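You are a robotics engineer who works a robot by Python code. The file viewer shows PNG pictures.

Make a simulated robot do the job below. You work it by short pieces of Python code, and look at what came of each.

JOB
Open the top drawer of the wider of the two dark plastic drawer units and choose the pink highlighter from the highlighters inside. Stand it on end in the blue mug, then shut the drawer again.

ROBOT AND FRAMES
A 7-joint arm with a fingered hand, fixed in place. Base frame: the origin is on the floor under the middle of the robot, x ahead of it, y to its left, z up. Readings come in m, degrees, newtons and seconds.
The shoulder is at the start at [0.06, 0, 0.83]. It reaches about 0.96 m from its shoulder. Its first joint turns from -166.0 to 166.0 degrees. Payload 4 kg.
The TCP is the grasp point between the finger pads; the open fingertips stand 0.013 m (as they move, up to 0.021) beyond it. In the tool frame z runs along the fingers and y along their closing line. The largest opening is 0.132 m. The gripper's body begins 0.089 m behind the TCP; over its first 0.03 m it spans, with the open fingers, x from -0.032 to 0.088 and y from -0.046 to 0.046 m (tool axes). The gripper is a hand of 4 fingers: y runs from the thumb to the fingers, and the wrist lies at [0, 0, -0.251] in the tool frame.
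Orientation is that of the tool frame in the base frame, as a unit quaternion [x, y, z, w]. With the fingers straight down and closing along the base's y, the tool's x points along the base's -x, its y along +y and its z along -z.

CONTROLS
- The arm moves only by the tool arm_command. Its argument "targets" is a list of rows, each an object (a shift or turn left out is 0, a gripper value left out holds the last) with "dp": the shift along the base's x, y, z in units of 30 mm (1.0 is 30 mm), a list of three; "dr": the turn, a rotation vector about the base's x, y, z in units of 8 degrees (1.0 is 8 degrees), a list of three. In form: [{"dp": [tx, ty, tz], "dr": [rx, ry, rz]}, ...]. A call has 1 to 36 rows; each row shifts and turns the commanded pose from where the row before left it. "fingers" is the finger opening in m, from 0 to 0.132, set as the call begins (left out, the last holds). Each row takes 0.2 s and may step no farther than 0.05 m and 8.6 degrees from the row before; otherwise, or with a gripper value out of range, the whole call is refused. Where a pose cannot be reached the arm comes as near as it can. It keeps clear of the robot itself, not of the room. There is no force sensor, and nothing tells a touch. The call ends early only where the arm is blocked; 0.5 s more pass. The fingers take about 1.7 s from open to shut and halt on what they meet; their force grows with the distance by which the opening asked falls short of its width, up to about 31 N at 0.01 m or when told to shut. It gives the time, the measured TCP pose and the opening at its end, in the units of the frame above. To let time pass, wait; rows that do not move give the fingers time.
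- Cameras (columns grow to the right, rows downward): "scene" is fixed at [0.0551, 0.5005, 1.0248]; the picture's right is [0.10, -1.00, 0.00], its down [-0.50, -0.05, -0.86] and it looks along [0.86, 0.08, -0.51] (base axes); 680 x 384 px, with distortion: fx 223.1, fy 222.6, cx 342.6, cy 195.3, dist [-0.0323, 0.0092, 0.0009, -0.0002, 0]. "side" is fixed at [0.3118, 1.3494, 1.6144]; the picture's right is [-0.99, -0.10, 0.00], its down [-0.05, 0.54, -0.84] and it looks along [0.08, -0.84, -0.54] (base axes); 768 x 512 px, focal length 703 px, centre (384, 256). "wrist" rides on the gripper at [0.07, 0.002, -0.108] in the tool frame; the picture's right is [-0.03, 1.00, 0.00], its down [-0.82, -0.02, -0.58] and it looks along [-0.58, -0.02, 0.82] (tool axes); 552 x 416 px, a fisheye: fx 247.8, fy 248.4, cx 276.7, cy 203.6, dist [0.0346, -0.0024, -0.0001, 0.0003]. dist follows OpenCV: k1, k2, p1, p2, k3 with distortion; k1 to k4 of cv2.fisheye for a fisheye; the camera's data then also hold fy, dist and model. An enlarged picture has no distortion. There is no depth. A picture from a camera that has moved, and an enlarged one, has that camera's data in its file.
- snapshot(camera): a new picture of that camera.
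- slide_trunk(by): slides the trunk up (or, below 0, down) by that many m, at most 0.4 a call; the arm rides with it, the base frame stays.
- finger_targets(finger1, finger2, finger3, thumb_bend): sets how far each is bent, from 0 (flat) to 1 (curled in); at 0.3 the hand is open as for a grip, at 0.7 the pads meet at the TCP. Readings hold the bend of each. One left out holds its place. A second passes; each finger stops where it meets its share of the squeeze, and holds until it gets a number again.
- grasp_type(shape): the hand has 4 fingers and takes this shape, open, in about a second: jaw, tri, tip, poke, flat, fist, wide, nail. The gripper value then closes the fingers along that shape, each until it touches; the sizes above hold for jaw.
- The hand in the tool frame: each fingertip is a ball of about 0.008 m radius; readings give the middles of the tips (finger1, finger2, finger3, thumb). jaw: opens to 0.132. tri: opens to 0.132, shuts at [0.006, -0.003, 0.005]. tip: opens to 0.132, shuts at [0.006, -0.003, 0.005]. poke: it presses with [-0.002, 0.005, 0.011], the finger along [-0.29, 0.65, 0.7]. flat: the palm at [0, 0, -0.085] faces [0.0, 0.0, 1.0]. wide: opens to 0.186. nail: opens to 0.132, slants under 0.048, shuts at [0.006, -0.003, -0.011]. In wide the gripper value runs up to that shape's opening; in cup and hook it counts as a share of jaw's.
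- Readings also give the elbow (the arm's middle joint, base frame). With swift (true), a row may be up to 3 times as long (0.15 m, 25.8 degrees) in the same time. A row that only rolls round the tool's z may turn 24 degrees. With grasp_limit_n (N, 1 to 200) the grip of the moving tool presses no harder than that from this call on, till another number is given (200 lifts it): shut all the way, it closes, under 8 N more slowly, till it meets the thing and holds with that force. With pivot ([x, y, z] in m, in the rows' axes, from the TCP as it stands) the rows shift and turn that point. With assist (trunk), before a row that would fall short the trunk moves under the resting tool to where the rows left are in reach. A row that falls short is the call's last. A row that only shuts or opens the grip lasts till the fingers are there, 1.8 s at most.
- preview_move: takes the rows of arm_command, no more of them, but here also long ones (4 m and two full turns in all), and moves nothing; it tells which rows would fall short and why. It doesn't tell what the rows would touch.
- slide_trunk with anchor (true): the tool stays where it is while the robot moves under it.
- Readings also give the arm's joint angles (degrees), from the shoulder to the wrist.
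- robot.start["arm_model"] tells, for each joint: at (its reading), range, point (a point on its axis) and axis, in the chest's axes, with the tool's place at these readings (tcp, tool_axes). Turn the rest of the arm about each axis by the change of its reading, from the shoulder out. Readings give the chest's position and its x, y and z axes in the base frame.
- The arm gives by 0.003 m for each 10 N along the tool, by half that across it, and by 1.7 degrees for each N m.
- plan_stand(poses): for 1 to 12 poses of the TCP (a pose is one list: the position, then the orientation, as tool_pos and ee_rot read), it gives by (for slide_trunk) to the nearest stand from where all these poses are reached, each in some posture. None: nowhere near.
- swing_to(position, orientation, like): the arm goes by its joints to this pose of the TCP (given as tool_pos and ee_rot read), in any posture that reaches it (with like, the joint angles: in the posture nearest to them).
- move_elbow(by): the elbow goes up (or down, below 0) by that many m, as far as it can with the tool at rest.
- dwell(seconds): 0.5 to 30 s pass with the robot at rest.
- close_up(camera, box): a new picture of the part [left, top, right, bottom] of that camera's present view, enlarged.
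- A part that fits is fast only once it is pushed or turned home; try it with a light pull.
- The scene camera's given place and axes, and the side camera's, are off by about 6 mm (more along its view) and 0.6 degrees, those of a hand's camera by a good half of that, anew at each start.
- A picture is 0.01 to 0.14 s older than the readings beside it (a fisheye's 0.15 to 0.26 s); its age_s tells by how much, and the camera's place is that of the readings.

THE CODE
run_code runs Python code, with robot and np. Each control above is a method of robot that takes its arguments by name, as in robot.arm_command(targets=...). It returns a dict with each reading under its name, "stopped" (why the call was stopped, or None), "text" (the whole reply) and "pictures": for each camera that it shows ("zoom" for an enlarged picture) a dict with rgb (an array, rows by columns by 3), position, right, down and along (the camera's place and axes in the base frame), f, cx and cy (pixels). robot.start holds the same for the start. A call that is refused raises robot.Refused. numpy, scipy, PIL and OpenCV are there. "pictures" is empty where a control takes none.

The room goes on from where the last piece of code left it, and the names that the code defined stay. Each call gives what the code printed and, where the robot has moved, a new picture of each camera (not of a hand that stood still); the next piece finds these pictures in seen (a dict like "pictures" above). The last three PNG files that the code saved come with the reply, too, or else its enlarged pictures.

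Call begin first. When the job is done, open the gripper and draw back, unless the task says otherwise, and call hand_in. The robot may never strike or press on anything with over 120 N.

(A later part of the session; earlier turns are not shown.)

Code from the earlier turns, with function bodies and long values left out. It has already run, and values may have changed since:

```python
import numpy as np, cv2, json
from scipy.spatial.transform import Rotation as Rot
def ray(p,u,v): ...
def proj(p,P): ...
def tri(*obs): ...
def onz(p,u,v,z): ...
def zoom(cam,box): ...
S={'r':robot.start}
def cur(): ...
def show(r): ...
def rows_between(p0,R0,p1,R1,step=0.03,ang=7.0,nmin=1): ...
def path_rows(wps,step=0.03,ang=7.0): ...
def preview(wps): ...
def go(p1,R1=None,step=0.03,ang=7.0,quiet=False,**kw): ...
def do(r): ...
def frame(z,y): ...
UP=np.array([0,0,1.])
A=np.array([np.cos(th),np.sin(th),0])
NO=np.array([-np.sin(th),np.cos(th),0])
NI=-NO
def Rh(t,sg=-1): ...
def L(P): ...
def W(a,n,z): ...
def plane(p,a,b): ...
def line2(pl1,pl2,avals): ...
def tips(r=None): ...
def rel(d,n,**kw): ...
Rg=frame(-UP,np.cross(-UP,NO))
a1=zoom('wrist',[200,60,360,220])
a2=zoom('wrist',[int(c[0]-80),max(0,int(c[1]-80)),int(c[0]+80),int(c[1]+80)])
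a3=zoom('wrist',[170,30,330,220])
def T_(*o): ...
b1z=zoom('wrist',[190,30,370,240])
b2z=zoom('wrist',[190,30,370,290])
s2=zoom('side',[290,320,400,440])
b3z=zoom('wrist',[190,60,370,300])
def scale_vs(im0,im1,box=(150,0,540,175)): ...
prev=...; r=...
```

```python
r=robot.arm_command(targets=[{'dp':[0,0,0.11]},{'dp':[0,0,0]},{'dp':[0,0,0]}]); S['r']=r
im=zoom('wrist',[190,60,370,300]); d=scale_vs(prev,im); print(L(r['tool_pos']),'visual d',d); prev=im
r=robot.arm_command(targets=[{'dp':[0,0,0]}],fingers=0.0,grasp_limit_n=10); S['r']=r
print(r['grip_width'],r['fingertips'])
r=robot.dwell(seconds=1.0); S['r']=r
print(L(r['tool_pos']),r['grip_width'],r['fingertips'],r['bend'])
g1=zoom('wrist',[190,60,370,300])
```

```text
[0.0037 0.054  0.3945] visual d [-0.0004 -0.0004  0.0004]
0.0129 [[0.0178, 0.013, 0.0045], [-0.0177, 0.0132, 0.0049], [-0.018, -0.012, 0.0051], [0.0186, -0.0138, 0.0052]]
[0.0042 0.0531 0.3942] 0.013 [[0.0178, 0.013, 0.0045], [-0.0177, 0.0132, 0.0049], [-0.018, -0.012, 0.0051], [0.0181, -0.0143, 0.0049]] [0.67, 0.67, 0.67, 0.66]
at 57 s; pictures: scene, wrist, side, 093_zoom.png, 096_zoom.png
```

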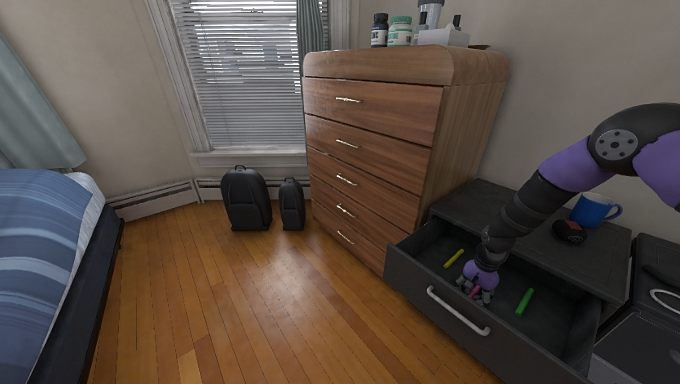

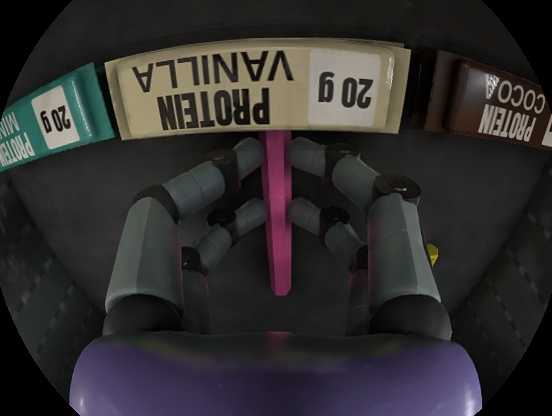

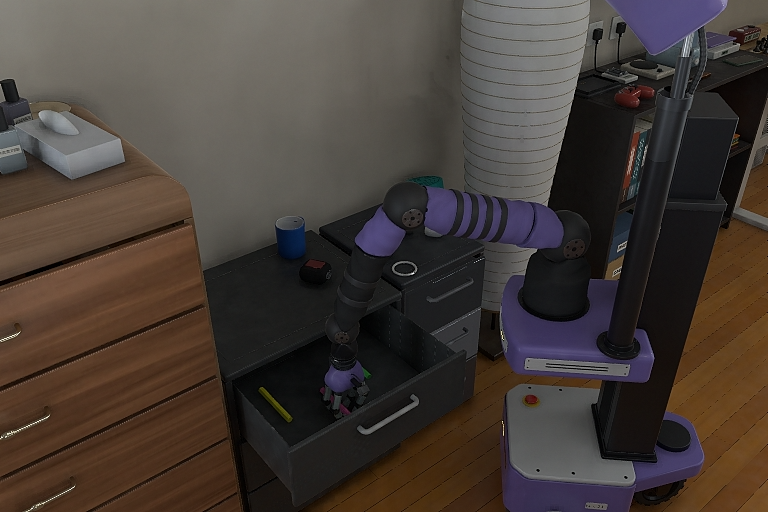

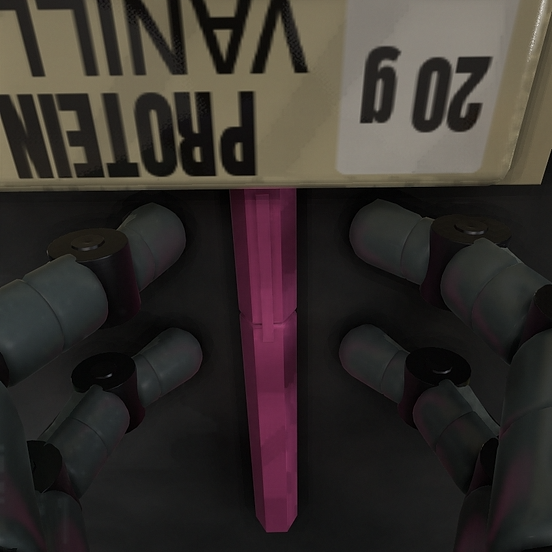

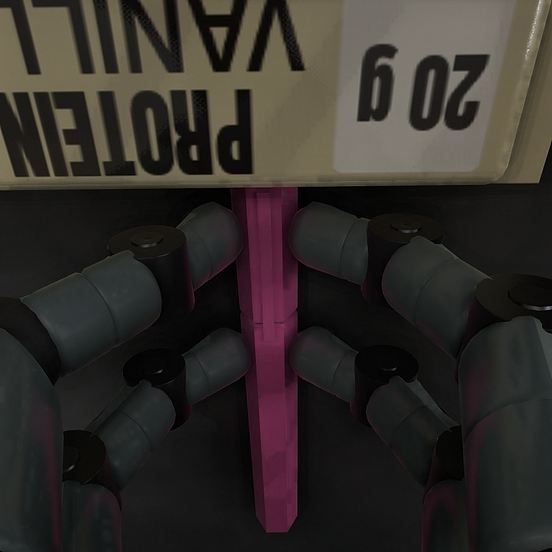

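```python
rows=[{'dp':((UP*0.002+NI*0.003)/0.03).tolist()}]*3+[{'dp':((UP*0.006)/0.03).tolist()}]*8
r=do(robot.arm_command(targets=rows))
print(L(r['tool_pos']),r['fingertips'])
g2=zoom('wrist',[190,60,370,300])
s3=zoom('scene',[450,255,520,310])
```

```text
t 59.8 stop None pos [0.5405, 0.1284, 0.4477] q [0.39, 0.921, -0.001, 0.003] w 0.0 
 j [-19.4, 58.9, -6.0, 99.0, 13.0, 22.6, -40.0] elbow [0.3773, 0.1074, 0.9882] trunk [-0.275, 0.315]
[0.0043 0.0438 0.4477] [[0.0179, 0.005, 0.0041], [-0.0179, 0.0055, 0.0054], [-0.0174, -0.0061, 0.005], [0.0192, -0.0049, 0.0048]]
at 60 s; pictures: scene, wrist, side, 099_zoom.png, 100_zoom.png
```

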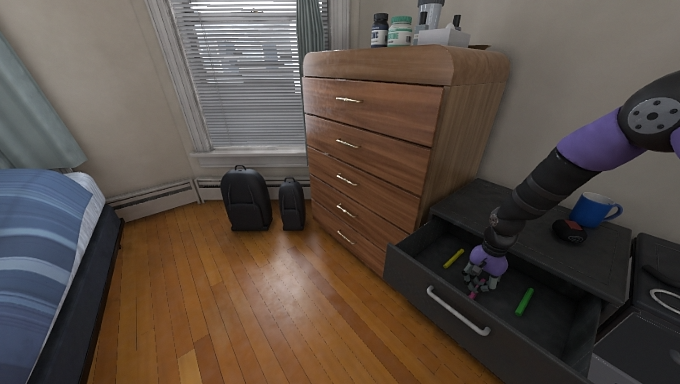

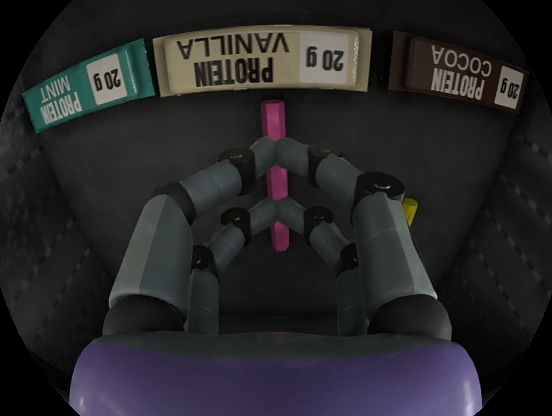

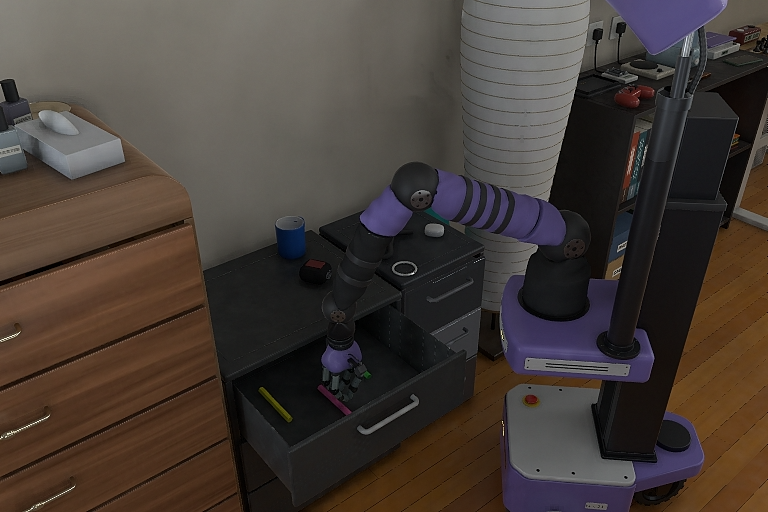

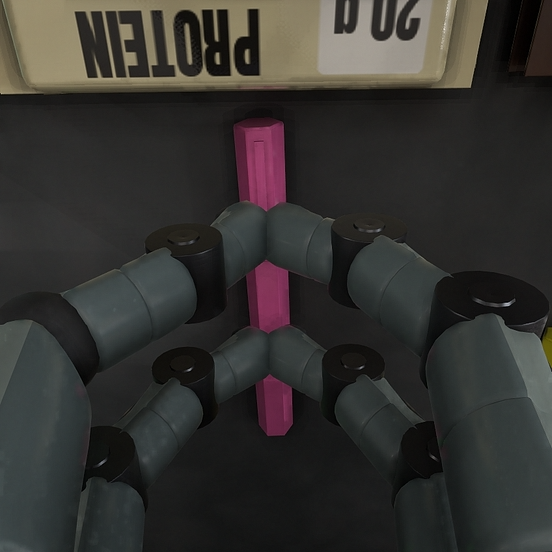

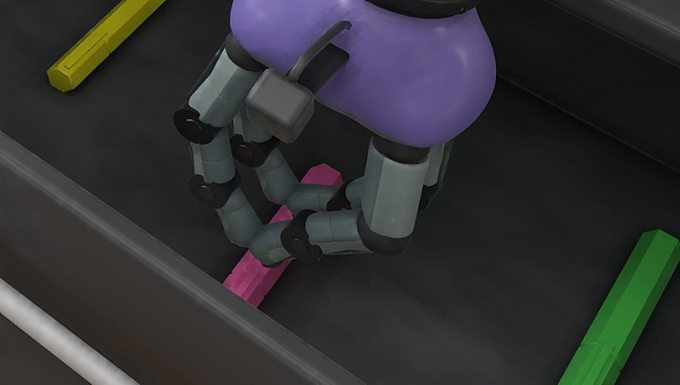

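```python
r=go(W(0.004,0.05,0.46),Rg,step=0.01)
r=robot.grasp_type(shape='nail'); S['r']=r
print(r['grip_width'],r['fingertips'])
r=robot.arm_command(targets=[{'dp':[0,0,0]}],fingers=0.028); S['r']=r
r=robot.dwell(seconds=0.8); S['r']=r
print(L(r['tool_pos']),r['grip_width'],r['fingertips'])
g3=zoom('wrist',[190,60,370,300])
for z_ in (0.386,0.392):
    print(z_,'cap end',L(onz(g2,259,126,z_)),'tail',L(onz(g2,277,435,z_)),'w',np.linalg.norm(onz(g2,234,135,z_)-onz(g2,284,135,z_)))
```

```text
t 60.7 stop None pos [0.5358, 0.1324, 0.4592] q [0.39, 0.921, -0.001, 0.003] w 0.0 
 j [-20.2, 57.0, -6.2, 100.5, 13.0, 23.0, -39.3] elbow [0.3697, 0.1109, 1.0014] trunk [-0.275, 0.315]
0.1218 [[0.0174, 0.0709, 0.0062], [-0.0183, 0.0706, 0.0057], [-0.0171, -0.069, 0.0069], [0.0189, -0.0719, 0.0065]]
[0.0036 0.0499 0.4591] 0.0277 [[0.0175, 0.022, -0.011], [-0.0182, 0.0219, -0.0108], [-0.0176, -0.0224, -0.0108], [0.0195, -0.0217, -0.0106]]
0.386 cap end [0.0021 0.0748 0.386 ] tail [ 0.0059 -0.0646  0.386 ] w 0.01606393476082374
0.392 cap end [0.0023 0.0762 0.392 ] tail [ 0.0058 -0.0583  0.392 ] w 0.01549870962370745
at 65 s; pictures: scene, wrist, side, 106_zoom.png
```

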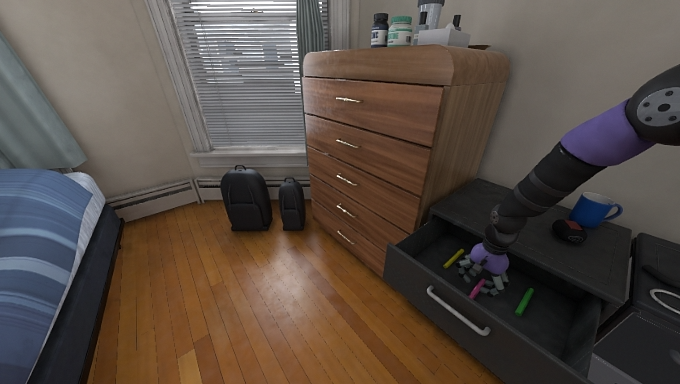

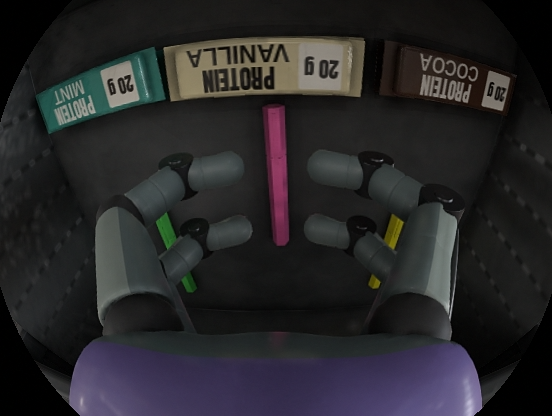

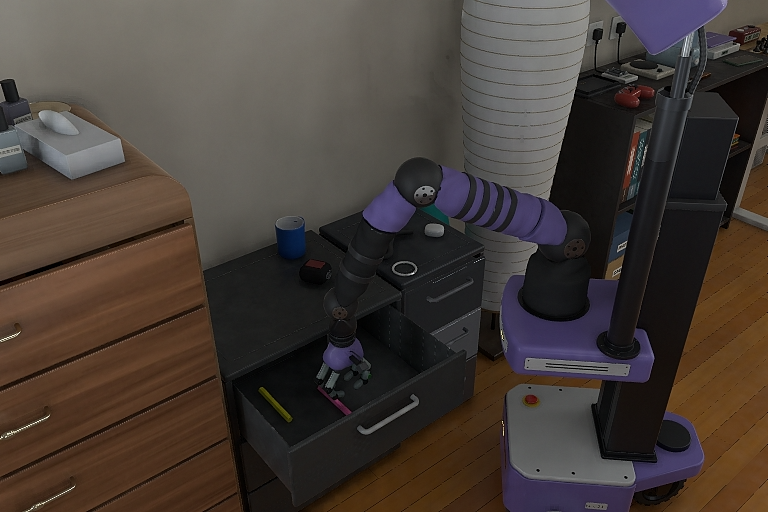

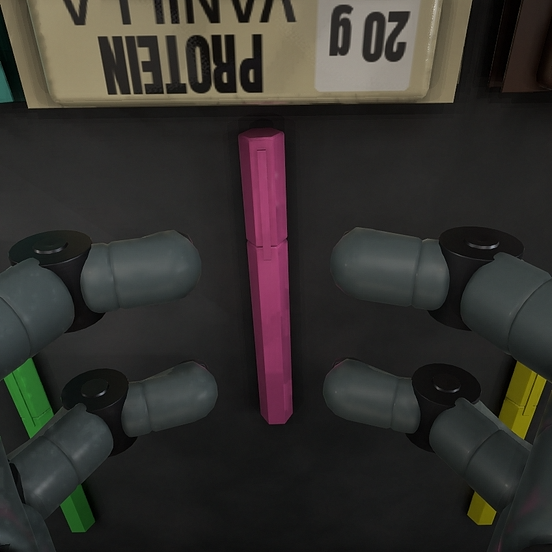

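```python
Rg2=Rot.from_euler('z',1.0,degrees=True)*Rg
print('x dir in (A,NO):',Rg2.as_matrix()[:,0]@A,Rg2.as_matrix()[:,0]@NO)
r=go(W(0.0032,0.047,0.391),Rg2,step=0.008)
r=robot.dwell(seconds=0.5); S['r']=r
prev=zoom('wrist',[190,60,370,300]); print(L(r['tool_pos']))
for i in range(5):
    r=robot.arm_command(targets=[{'dp':[0,0,-0.0025/0.03]},{'dp':[0,0,0]},{'dp':[0,0,0]}]); S['r']=r
    im=zoom('wrist',[190,60,370,300]); d=scale_vs(prev,im); prev=im
    print(L(r['tool_pos']),r['grip_width'],r['fingertips'],'visual d',d)
    if d[2]>-0.0014: print('contact'); break
```

```text
x dir in (A,NO): -0.017452406437283567 0.9998476951563915
t 67.1 stop None pos [0.5374, 0.1295, 0.3896] q [0.381, 0.925, 0.0, -0.005] w 0.0277 
 j [-17.9, 66.7, -4.1, 94.5, 12.4, 19.7, -40.7] elbow [0.4002, 0.1101, 0.9418] trunk [-0.275, 0.315]
[0.0026 0.0469 0.3898]
[0.0028 0.0449 0.3886] 0.0277 [[0.0175, 0.022, -0.011], [-0.0182, 0.0219, -0.0108], [-0.0176, -0.0224, -0.0108], [0.0195, -0.0217, -0.0106]] visual d [ 0.0002  0.0001 -0.0023]
[0.0024 0.0458 0.3862] 0.0277 [[0.0175, 0.022, -0.011], [-0.0182, 0.0219, -0.0108], [-0.0176, -0.0224, -0.0108], [0.0195, -0.0217, -0.0106]] visual d [ 0.0002  0.0001 -0.0017]
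[0.0023 0.0462 0.3828] 0.0277 [[0.0175, 0.022, -0.011], [-0.0182, 0.0219, -0.0108], [-0.0176, -0.0224, -0.0108], [0.0195, -0.0217, -0.0106]] visual d [-0.0012 -0.0001 -0.0033]
[0.0015 0.0461 0.3802] 0.0277 [[0.0175, 0.022, -0.011], [-0.0182, 0.0219, -0.0108], [-0.0176, -0.0224, -0.0108], [0.0195, -0.0217, -0.0106]] visual d [-0.0003 -0.     -0.003 ]
[0.0015 0.0469 0.3774] 0.0277 [[0.0175, 0.022, -0.011], [-0.0182, 0.0219, -0.0108], [-0.0176, -0.0224, -0.0108], [0.0195, -0.0217, -0.0106]] visual d [ 0.      0.     -0.0026]
at 71 s; pictures: scene, wrist, side, 116_zoom.png, 118_zoom.png, 120_zoom.png
```

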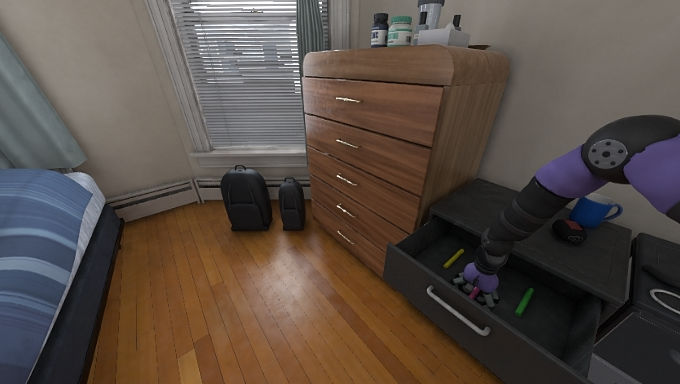

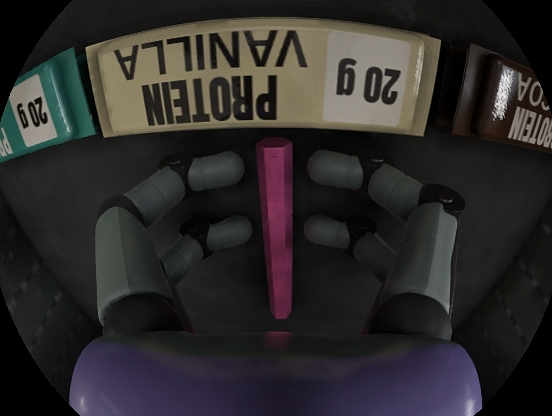

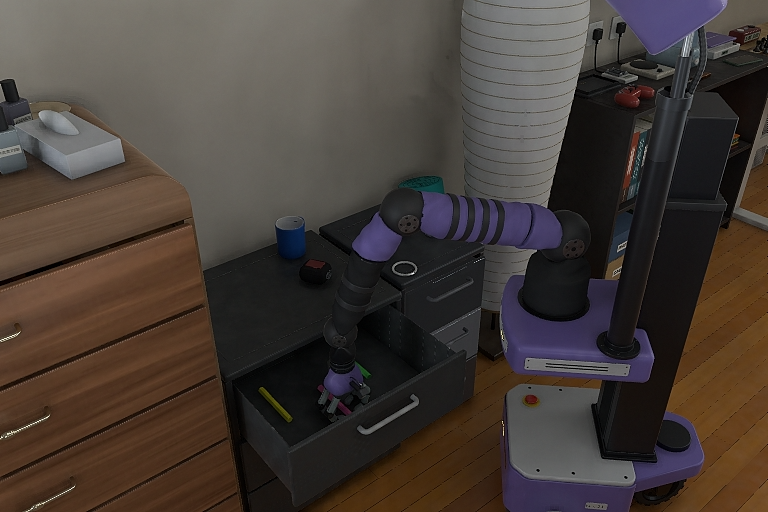

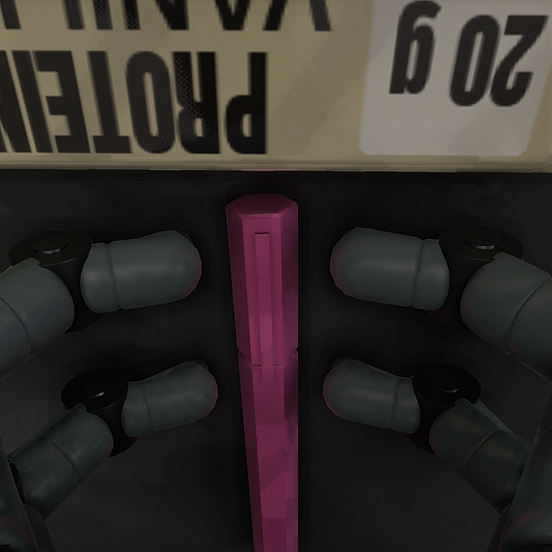

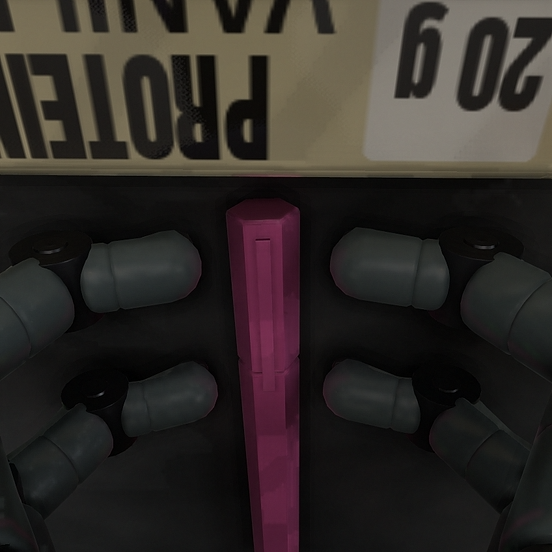

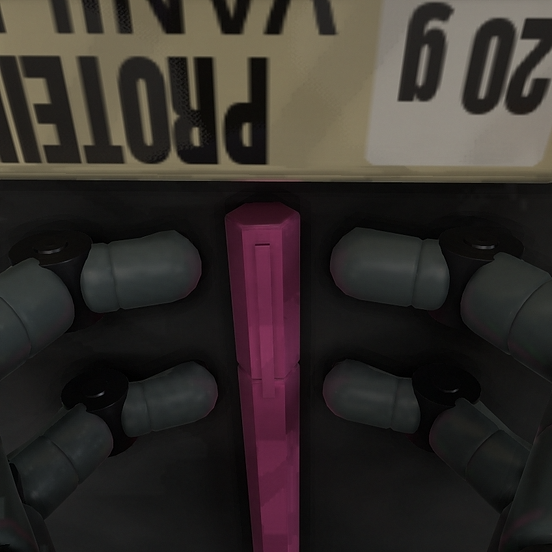

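```python
for i in range(3):
    r=robot.arm_command(targets=[{'dp':[0,0,-0.0015/0.03]},{'dp':[0,0,0]},{'dp':[0,0,0]}]); S['r']=r
    im=zoom('wrist',[190,60,370,300]); d=scale_vs(prev,im); prev=im
    print(L(r['tool_pos']),r['grip_width'],r['fingertips'],'visual d',d)
    if d[2]>-0.0008: print('contact'); break
```

```text
[0.0018 0.0468 0.3769] 0.028 [[0.0175, 0.022, -0.011], [-0.0182, 0.0219, -0.0108], [-0.0176, -0.0224, -0.0108], [0.0195, -0.0217, -0.0106]] visual d [ 0.0002  0.0001 -0.0005]
contact
at 72 s; pictures: scene, wrist, side, 123_zoom.png
```

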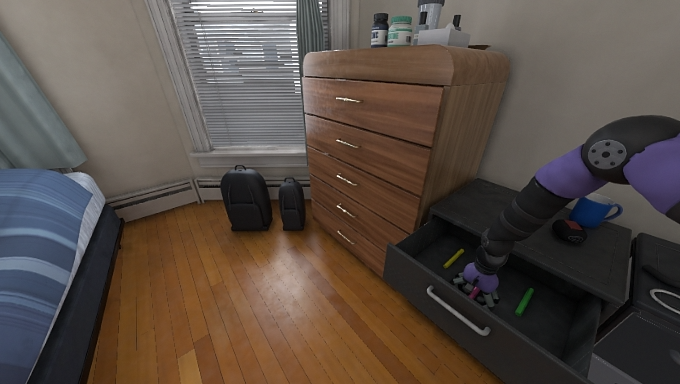

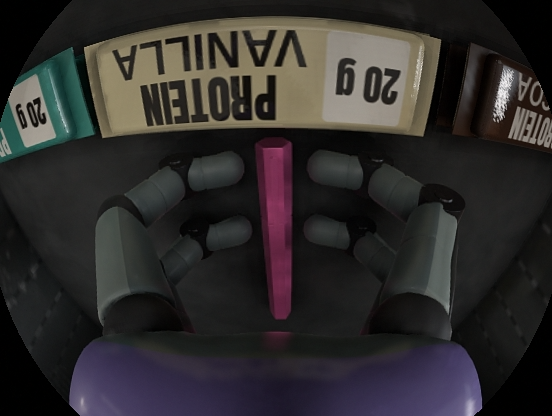

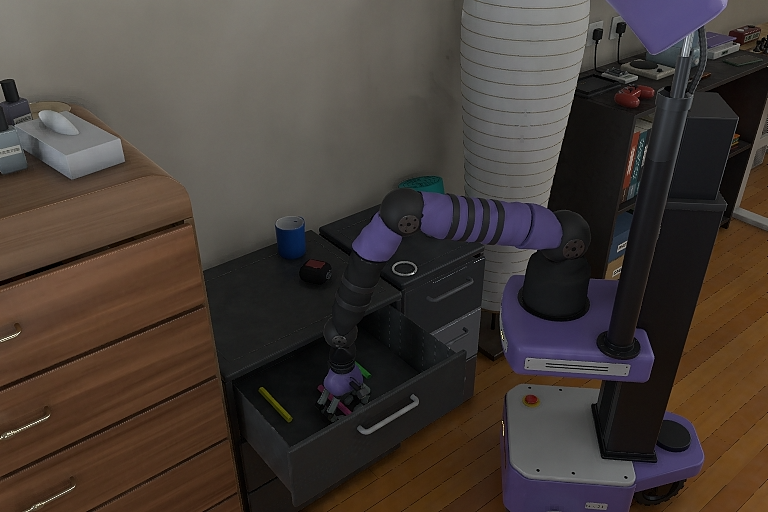

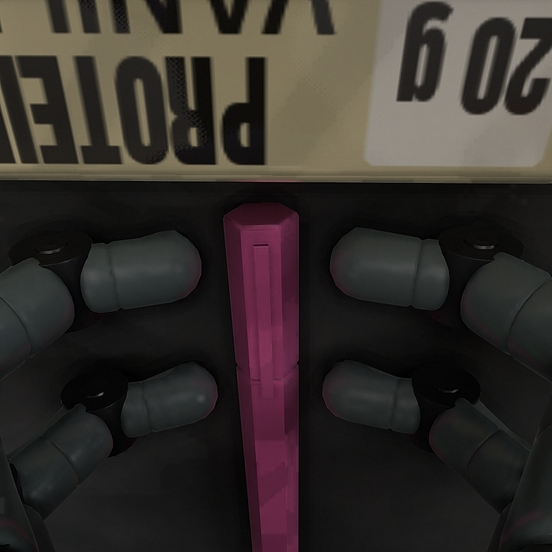

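```python
r=robot.arm_command(targets=[{'dp':[0,0,0]}],fingers=0.0,grasp_limit_n=5); S['r']=r
print(r['grip_width'],r['fingertips'])
r=robot.dwell(seconds=0.8); S['r']=r
print(L(r['tool_pos']),r['grip_width'],r['fingertips'])
g4=zoom('wrist',[190,60,370,330])
r=do(robot.arm_command(targets=[{'dp':[0,0,0.004/0.03]}]*2+[{'dp':[0,0,0.007/0.03]}]*2))
print(L(r['tool_pos']),r['fingertips'])
g5=zoom('wrist',[190,60,370,330])
s3=zoom('scene',[450,255,520,310])
```

```text
0.0142 [[0.0186, 0.014, -0.0106], [-0.0185, 0.0144, -0.0112], [-0.018, -0.0139, -0.0114], [0.0191, -0.0155, -0.0106]]
[0.002  0.0461 0.3762] 0.0141 [[0.0182, 0.0126, -0.0124], [-0.0176, 0.0139, -0.0118], [-0.0184, -0.0142, -0.0122], [0.0194, -0.0148, -0.0124]]
t 74.8 stop None pos [0.5373, 0.1285, 0.3998] q [0.381, 0.925, 0.001, -0.004] w 0.0141 
 j [-17.9, 65.5, -4.0, 95.4, 12.1, 20.0, -40.4] elbow [0.4001, 0.1055, 0.9521] trunk [-0.275, 0.315]
[0.002  0.0461 0.3998] [[0.0182, 0.0126, -0.0124], [-0.0186, 0.0141, -0.0107], [-0.0184, -0.0142, -0.0122], [0.0194, -0.0148, -0.0124]]
at 75 s; pictures: scene, wrist, side, 127_zoom.png, 129_zoom.png, 130_zoom.png
```

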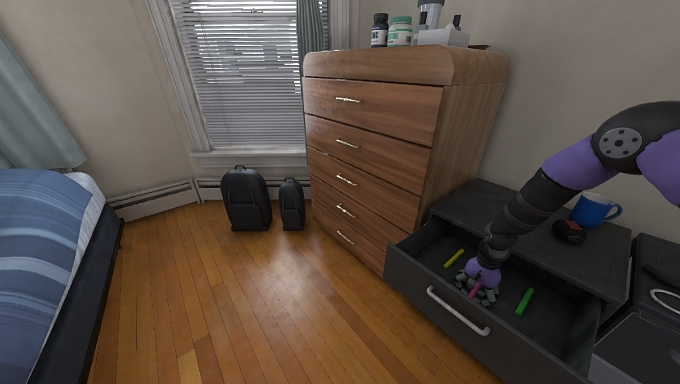

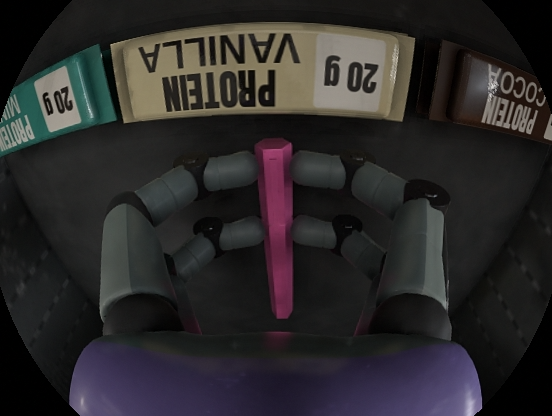

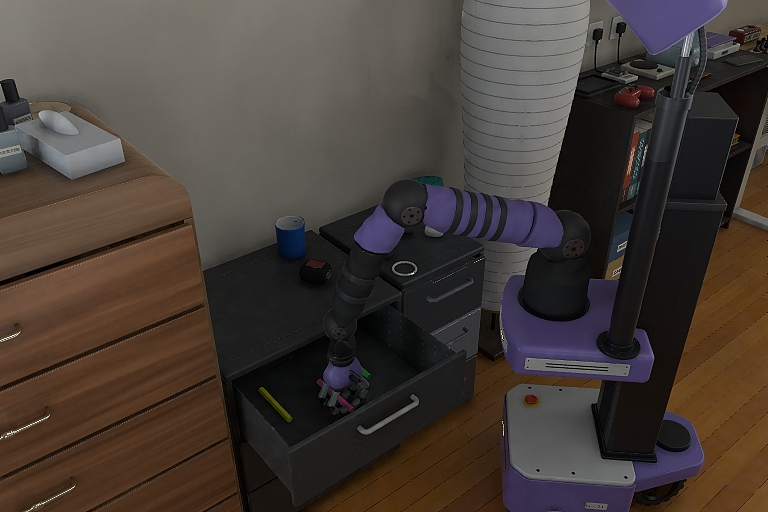

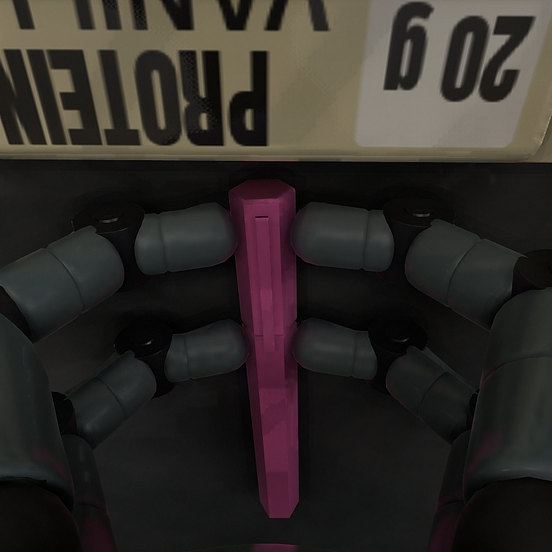

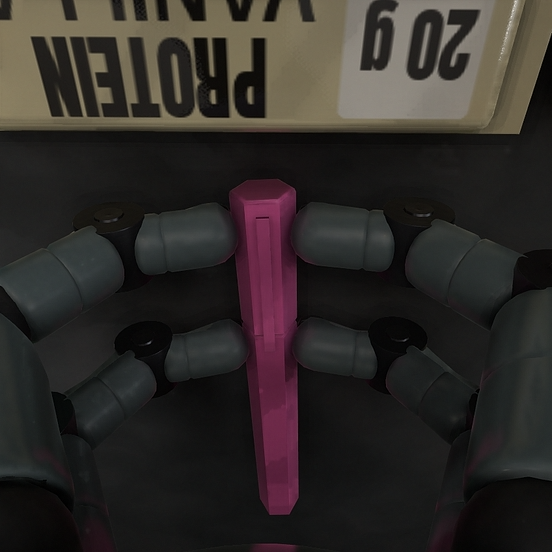

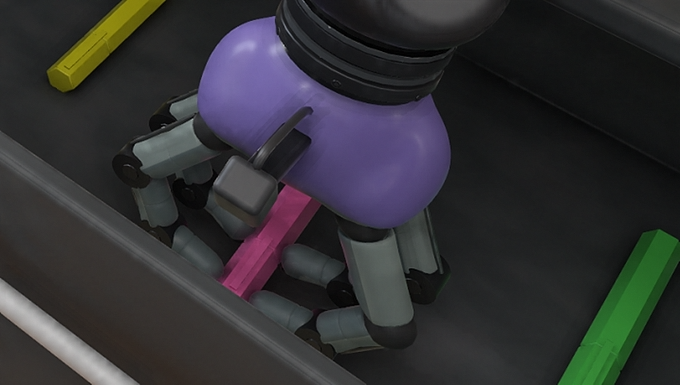

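```python
def pen_px(im):
    g=im['rgb'].astype(float); m=((g[...,0]-g[...,1])>35)&(g[...,2]>g[...,1]+8)&(g[...,0]>g[...,2])
    n,lab,st,_=cv2.connectedComponentsWithStats(m.astype(np.uint8)); k=1+np.argmax(st[1:,4]); ys,xs=np.where(lab==k)
    return (xs[ys<ys.min()+6].mean().round(1),ys.min()),(xs[ys>ys.max()-6].mean().round(1),ys.max())
print(pen_px(g4),pen_px(g5))
r=go(W(0.002,0.048,0.475),Rg2,step=0.008)
g6=zoom('wrist',[190,60,370,330]); print(pen_px(g6))
r=go(W(0.002,0.105,0.50),Rg2,step=0.010)
g7=zoom('wrist',[190,60,370,330]); print(pen_px(g7),r['fingertips'])
s3=zoom('side',[280,300,420,440])
```

```text
((np.float64(288.5), np.int64(188)), (np.float64(279.1), np.int64(517))) ((np.float64(265.2), np.int64(185)), (np.float64(279.1), np.int64(513)))
t 77.1 stop None pos [0.5345, 0.1299, 0.4747] q [0.381, 0.925, -0.001, 0.0] w 0.0141 
 j [-19.5, 55.1, -5.6, 101.2, 10.9, 24.3, -38.8] elbow [0.3669, 0.1061, 1.01] trunk [-0.275, 0.315]
((np.float64(264.0), np.int64(179)), (np.float64(277.5), np.int64(517)))
t 79.0 stop None pos [0.4976, 0.1702, 0.4986] q [0.381, 0.925, -0.002, 0.001] w 0.0141 
 j [-26.1, 50.0, -6.3, 107.2, 11.7, 23.3, -33.8] elbow [0.3386, 0.1307, 1.0376] trunk [-0.275, 0.315]
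((np.float64(263.5), np.int64(179)), (np.float64(277.4), np.int64(517))) [[0.0181, 0.013, -0.0112], [-0.0179, 0.0148, -0.0122], [-0.0184, -0.0142, -0.0122], [0.0194, -0.0148, -0.0124]]
at 79 s; pictures: scene, wrist, side, 133_zoom.png, 135_zoom.png, 136_zoom.png
```

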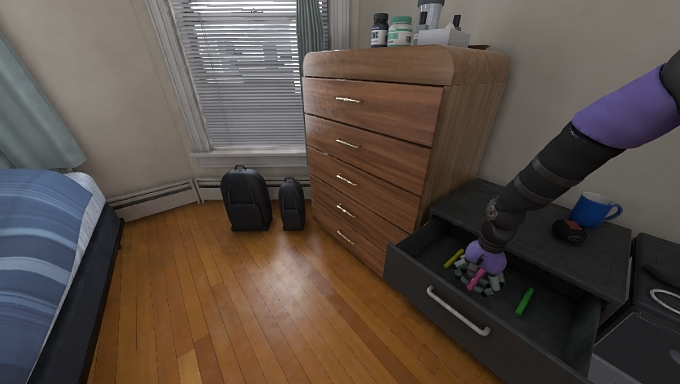

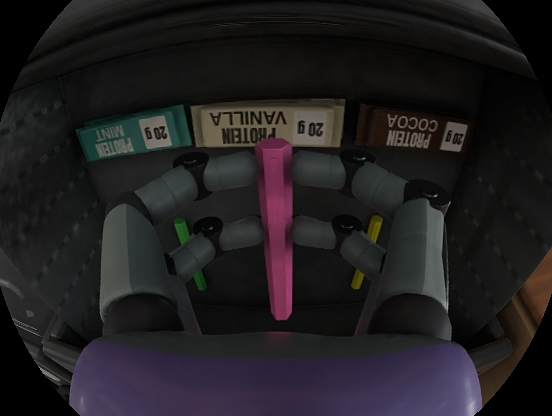

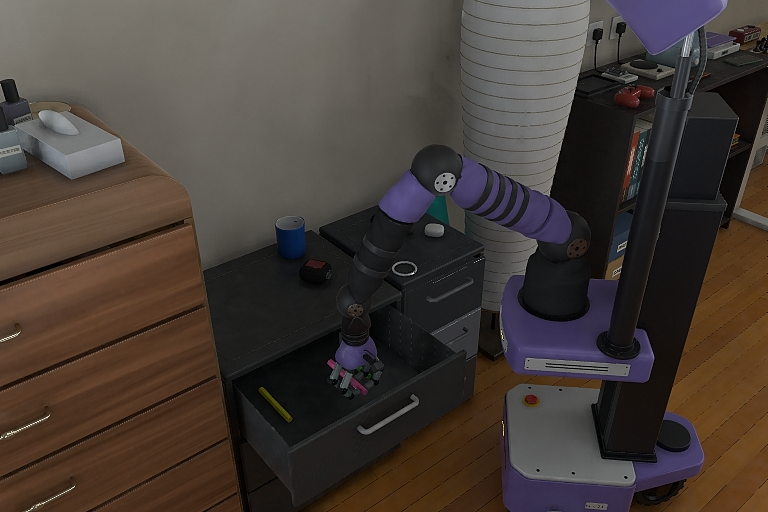

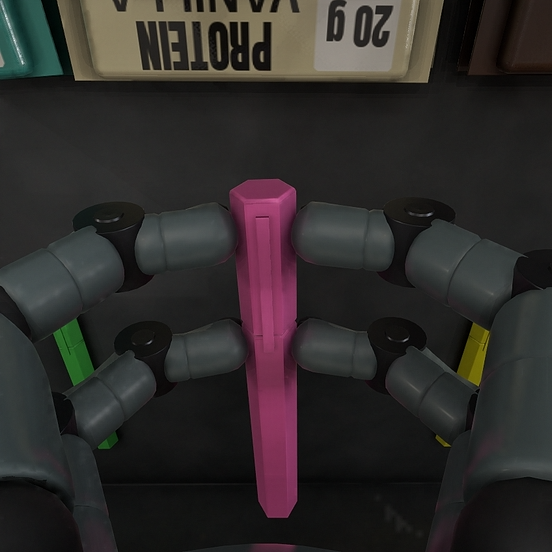

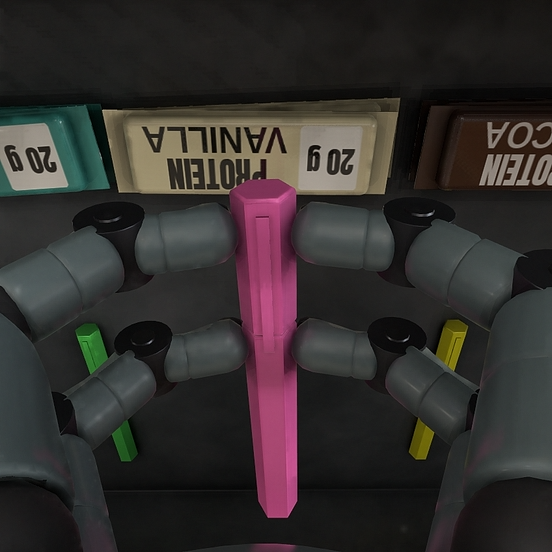

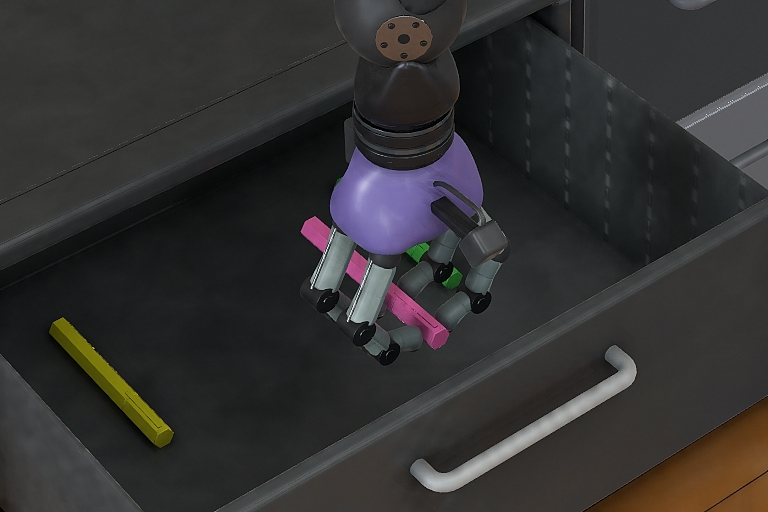

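```python
r=go(W(0.002,0.105,0.66),Rg2,step=0.015)
def dirv(az): az=np.radians(az); return np.array([np.cos(az),np.sin(az),0])
def Rp(az,pitch):
    # pitch 0: fingers down with tool x along az; pitch 90: fingers level along az, tool x up
    d=dirv(az); t=np.radians(pitch); z=-UP*np.cos(t)+d*np.sin(t); x=d*np.cos(t)+UP*np.sin(t)
    return frame(z,np.cross(z,x))
M=np.array([0.7305,-0.2653,0.6665])
for az in (-22,-35):
    print(az)
    preview([(W(0,0.10,0.70),Rp(55,0)),(W(-0.02,0.08,0.72),Rp(az,0)),(np.array([0.62,-0.05,0.80]),Rp(az,45)),(M+UP*0.16-dirv(az)*0.03,Rp(az,90)),(M+UP*0.03,None)])
```

```text
t 81.5 stop None pos [0.4966, 0.1695, 0.6595] q [0.381, 0.925, 0.003, -0.001] w 0.0138 
 j [-29.7, 30.5, -11.3, 107.7, 9.0, 42.4, -31.9] elbow [0.2531, 0.1018, 1.1282] trunk [-0.275, 0.315]
-22
every row is in reach
fingertips at the last pose, as now bent (base frame): [[0.714, -0.272, 0.715], [0.713, -0.273, 0.679], [0.724, -0.247, 0.679], [0.725, -0.246, 0.716]]
-35
every row is in reach
fingertips at the last pose, as now bent (base frame): [[0.713, -0.268, 0.715], [0.712, -0.269, 0.679], [0.729, -0.246, 0.679], [0.729, -0.246, 0.716]]
at 82 s; pictures: scene, wrist, side
```

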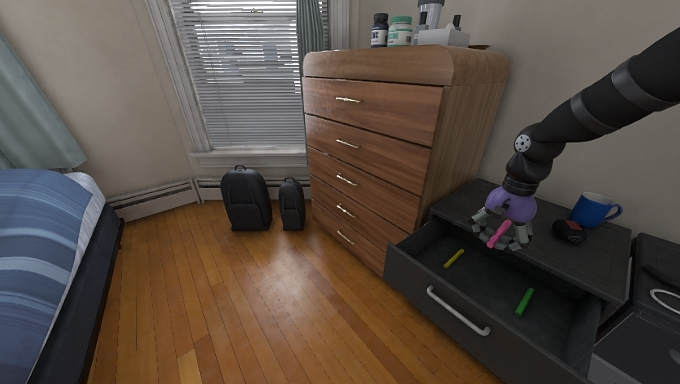

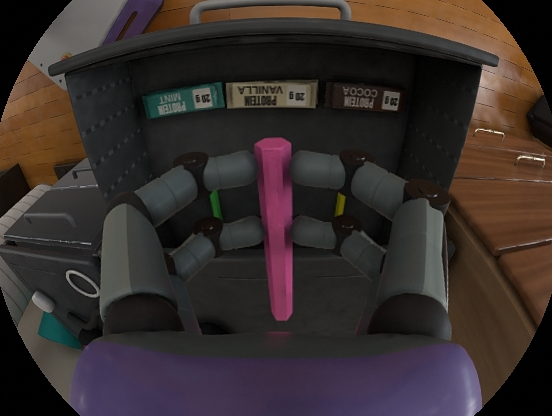

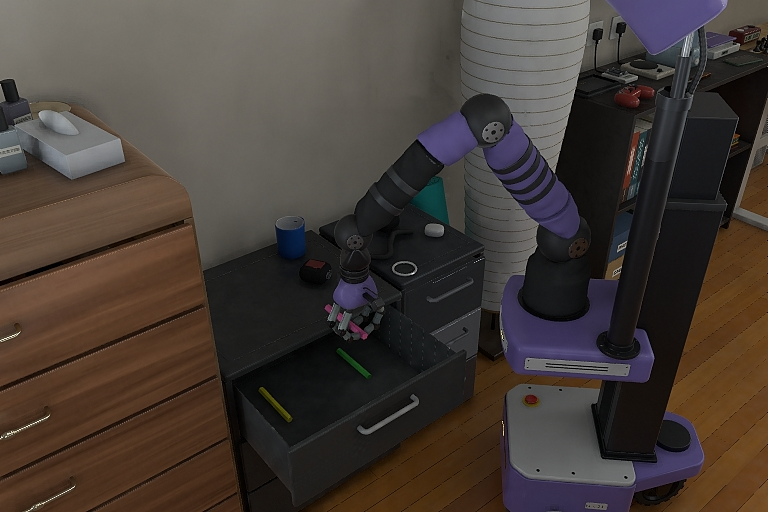

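```python
AZ=-25
r=go(W(0,0.10,0.70),Rp(55,0),ang=6)
r=go(W(-0.02,0.08,0.72),Rp(AZ,0),ang=6)
g8=zoom('wrist',[190,60,370,330]); print(pen_px(g8))
r=go(np.array([0.61,-0.06,0.79]),Rp(AZ,45),step=0.02,ang=4)
g8=zoom('wrist',[190,60,370,330]); print(pen_px(g8))
```

```text
t 84.9 stop None pos [0.4961, 0.1661, 0.7008] q [0.888, 0.46, -0.001, -0.001] w 0.0135 
 j [-45.8, 29.7, -32.8, 105.8, 20.5, 50.5, 38.3] elbow [0.223, 0.1372, 1.1376] trunk [-0.275, 0.315]
t 88.1 stop None pos [0.4996, 0.1378, 0.7199] q [0.977, -0.215, -0.001, 0.001] w 0.0134 
 j [-57.1, 33.6, -53.7, 105.9, 32.0, 57.1, 104.7] elbow [0.2058, 0.1686, 1.1237] trunk [-0.275, 0.315]
((np.float64(263.3), np.int64(178)), (np.float64(278.7), np.int64(516)))
t 91.0 stop None pos [0.6105, -0.06, 0.7894] q [0.903, -0.198, 0.373, 0.084] w 0.0134 
 j [-51.0, 24.9, -59.1, 120.7, 26.3, 4.5, 91.9] elbow [0.1948, 0.1141, 1.1584] trunk [-0.275, 0.315]
((np.float64(263.4), np.int64(178)), (np.float64(279.2), np.int64(516)))
at 91 s; pictures: scene, wrist, side, 144_zoom.png, 146_zoom.png
```

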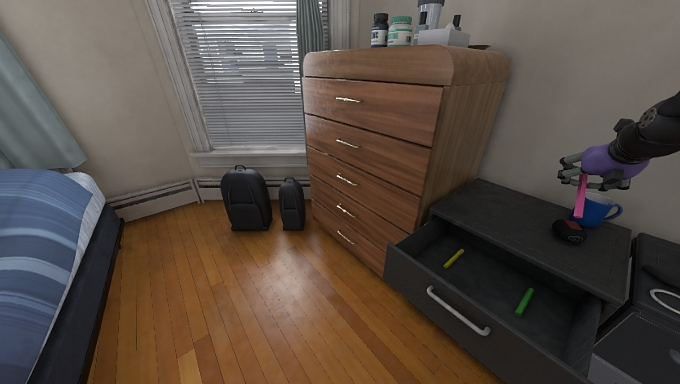

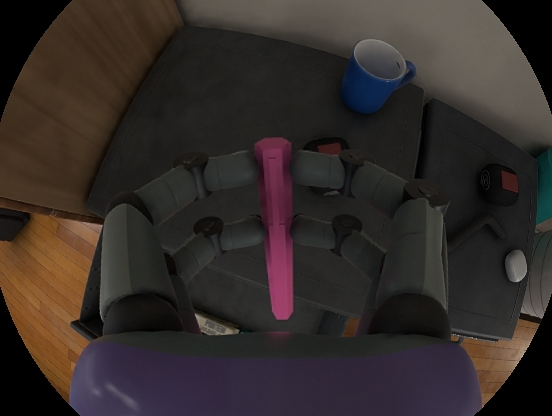

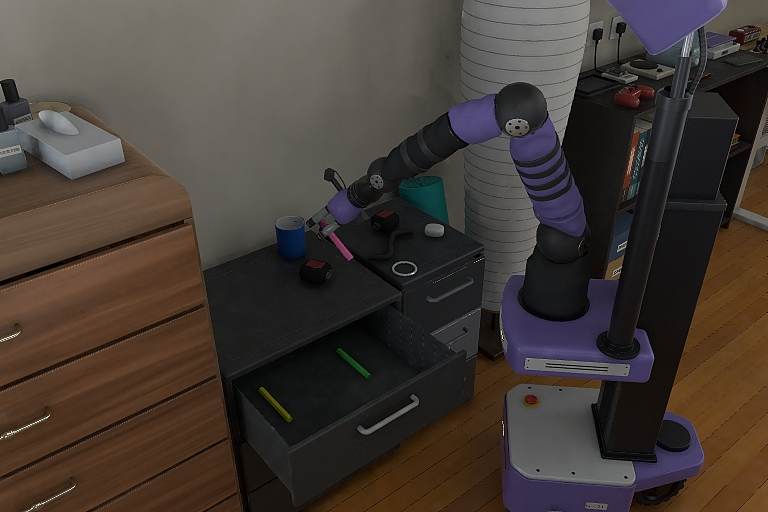

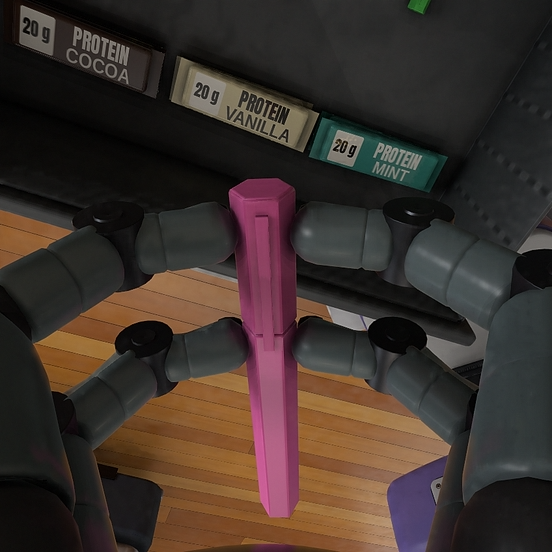

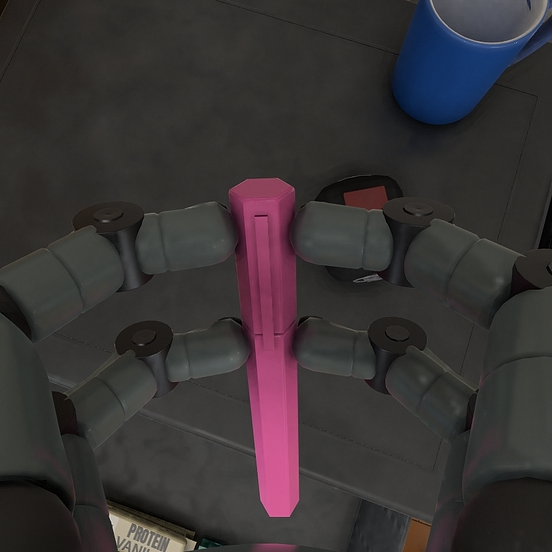

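```python
m1=zoom('wrist',[325,25,430,130])
r=go(M+UP*0.15-dirv(AZ)*0.08,Rp(AZ,90),step=0.015,ang=3.5)
g8=zoom('wrist',[190,60,370,330]); print(pen_px(g8))
s4=zoom('side',[250,150,390,290])
```

```text
t 94.1 stop None pos [0.6582, -0.2311, 0.8187] q [0.688, -0.153, 0.693, 0.151] w 0.0134 
 j [-11.5, 40.7, -36.8, 125.2, 6.9, -67.6, 110.7] elbow [0.3229, 0.0327, 1.0892] trunk [-0.275, 0.315]
((np.float64(263.3), np.int64(177)), (np.float64(279.8), np.int64(516)))
at 94 s; pictures: scene, wrist, side, 148_zoom.png, 150_zoom.png, 151_zoom.png
```

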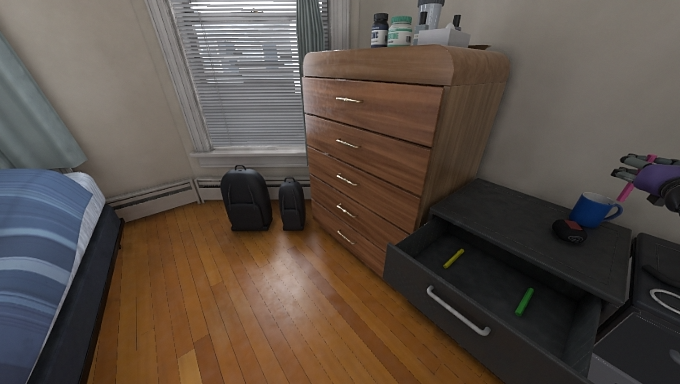

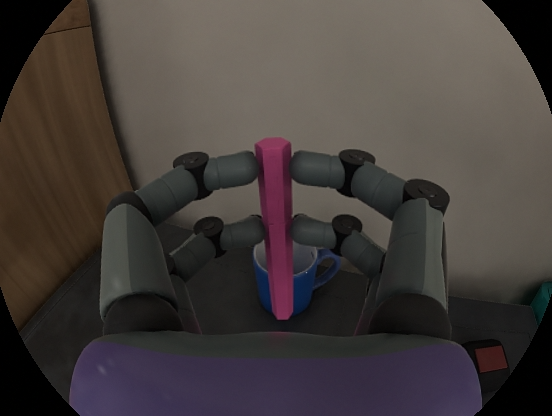

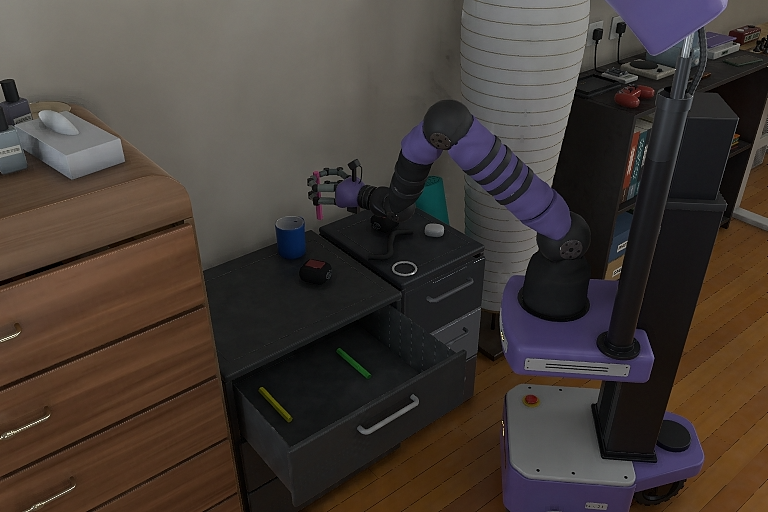

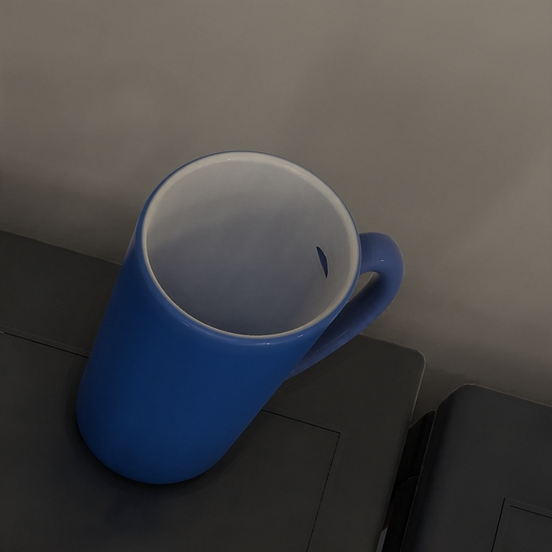

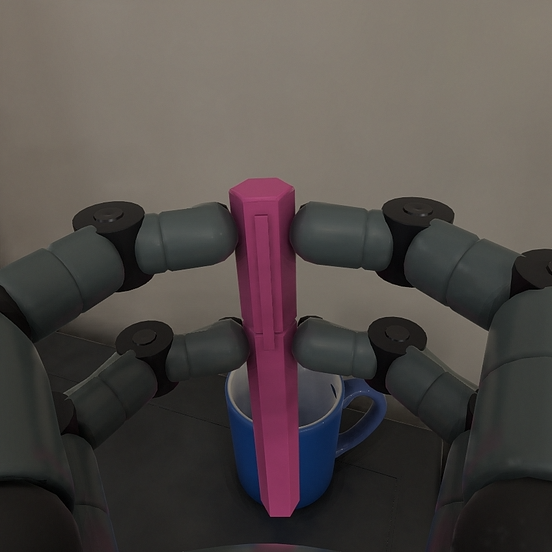

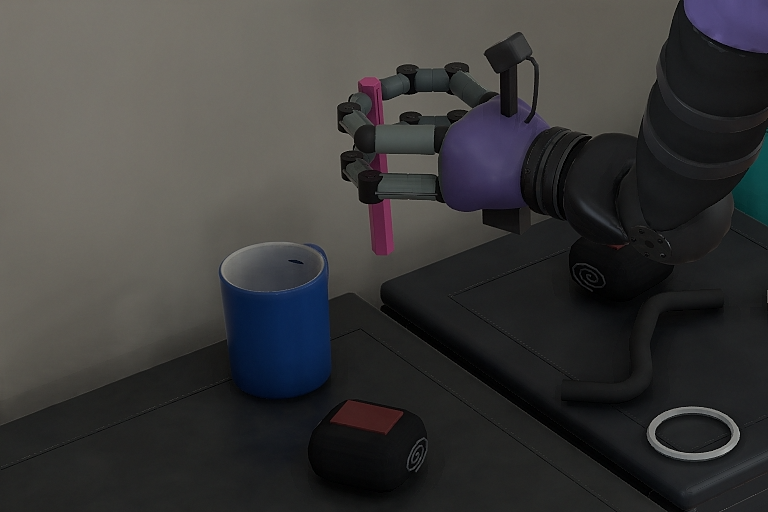

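```python
from scipy.optimize import least_squares
p,R=cur()
capT=p+R.apply([0.029,0,-0.010]); tail=p+R.apply([-0.107,0,-0.010])
print('pred side',proj(s4,[capT,tail]),'tips',proj(s4,tips()))
print('pred wrist',proj(g8,[capT,tail]))
sc=zoom('scene',[560,135,680,250])
print('pred scene',proj(sc,[capT,tail]))
rim_m1=[(236,152),(192,162),(156,192),(141,235),(152,282),(190,322),(250,339),(305,331),(345,300),(361,255),(345,208),(300,167)]
rim_s4=[(220,268),(232,251),(272,241),(310,246),(328,262),(316,282),(275,293),(236,287)]
rim_g8=[(224,388),(230,408),(248,423),(310,428),(335,412),(343,392)]
def fitrim(obs,x0):
    def res(x):
        out=[]
        for im,pts,off in obs:
            for u,v in pts:
                P=onz(im,u-off[0],v-off[1],x[2]) if False else (lambda o,d:o+d*(x[2]-o[2])/d[2])(*ray(im,u-off[0],v-off[1]))
                out.append(np.hypot(P[0]-x[0],P[1]-x[1])-x[3])
        return out
    f=least_squares(res,x0); return f.x,np.abs(f.fun).max()
print(fitrim([(m1,rim_m1,(0,0)),(g8,rim_g8,(0,0))],[0.73,-0.265,0.666,0.04]))
print(fitrim([(m1,rim_m1,(0,0)),(g8,rim_g8,(0,0)),(s4,rim_s4,(0,0))],[0.73,-0.265,0.666,0.04]))
```

```text
pred side [[357.9826  71.0236]
 [366.9057 244.224 ]] tips [[371.088   78.7816]
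 [372.3759 125.6062]
 [352.2862 141.3538]
 [347.2422  93.5018]]
pred wrist [[263.8568 196.1284]
 [274.4863 511.6355]]
pred scene [[569.9803  55.3953]
 [449.6661 211.3751]]
(array([ 0.7407, -0.2754,  0.6722,  0.0372]), np.float64(0.0037573646902822264))
(array([ 0.7426, -0.2802,  0.6613,  0.0391]), np.float64(0.014035329792799367))
at 94 s; pictures: 153_zoom.png
```

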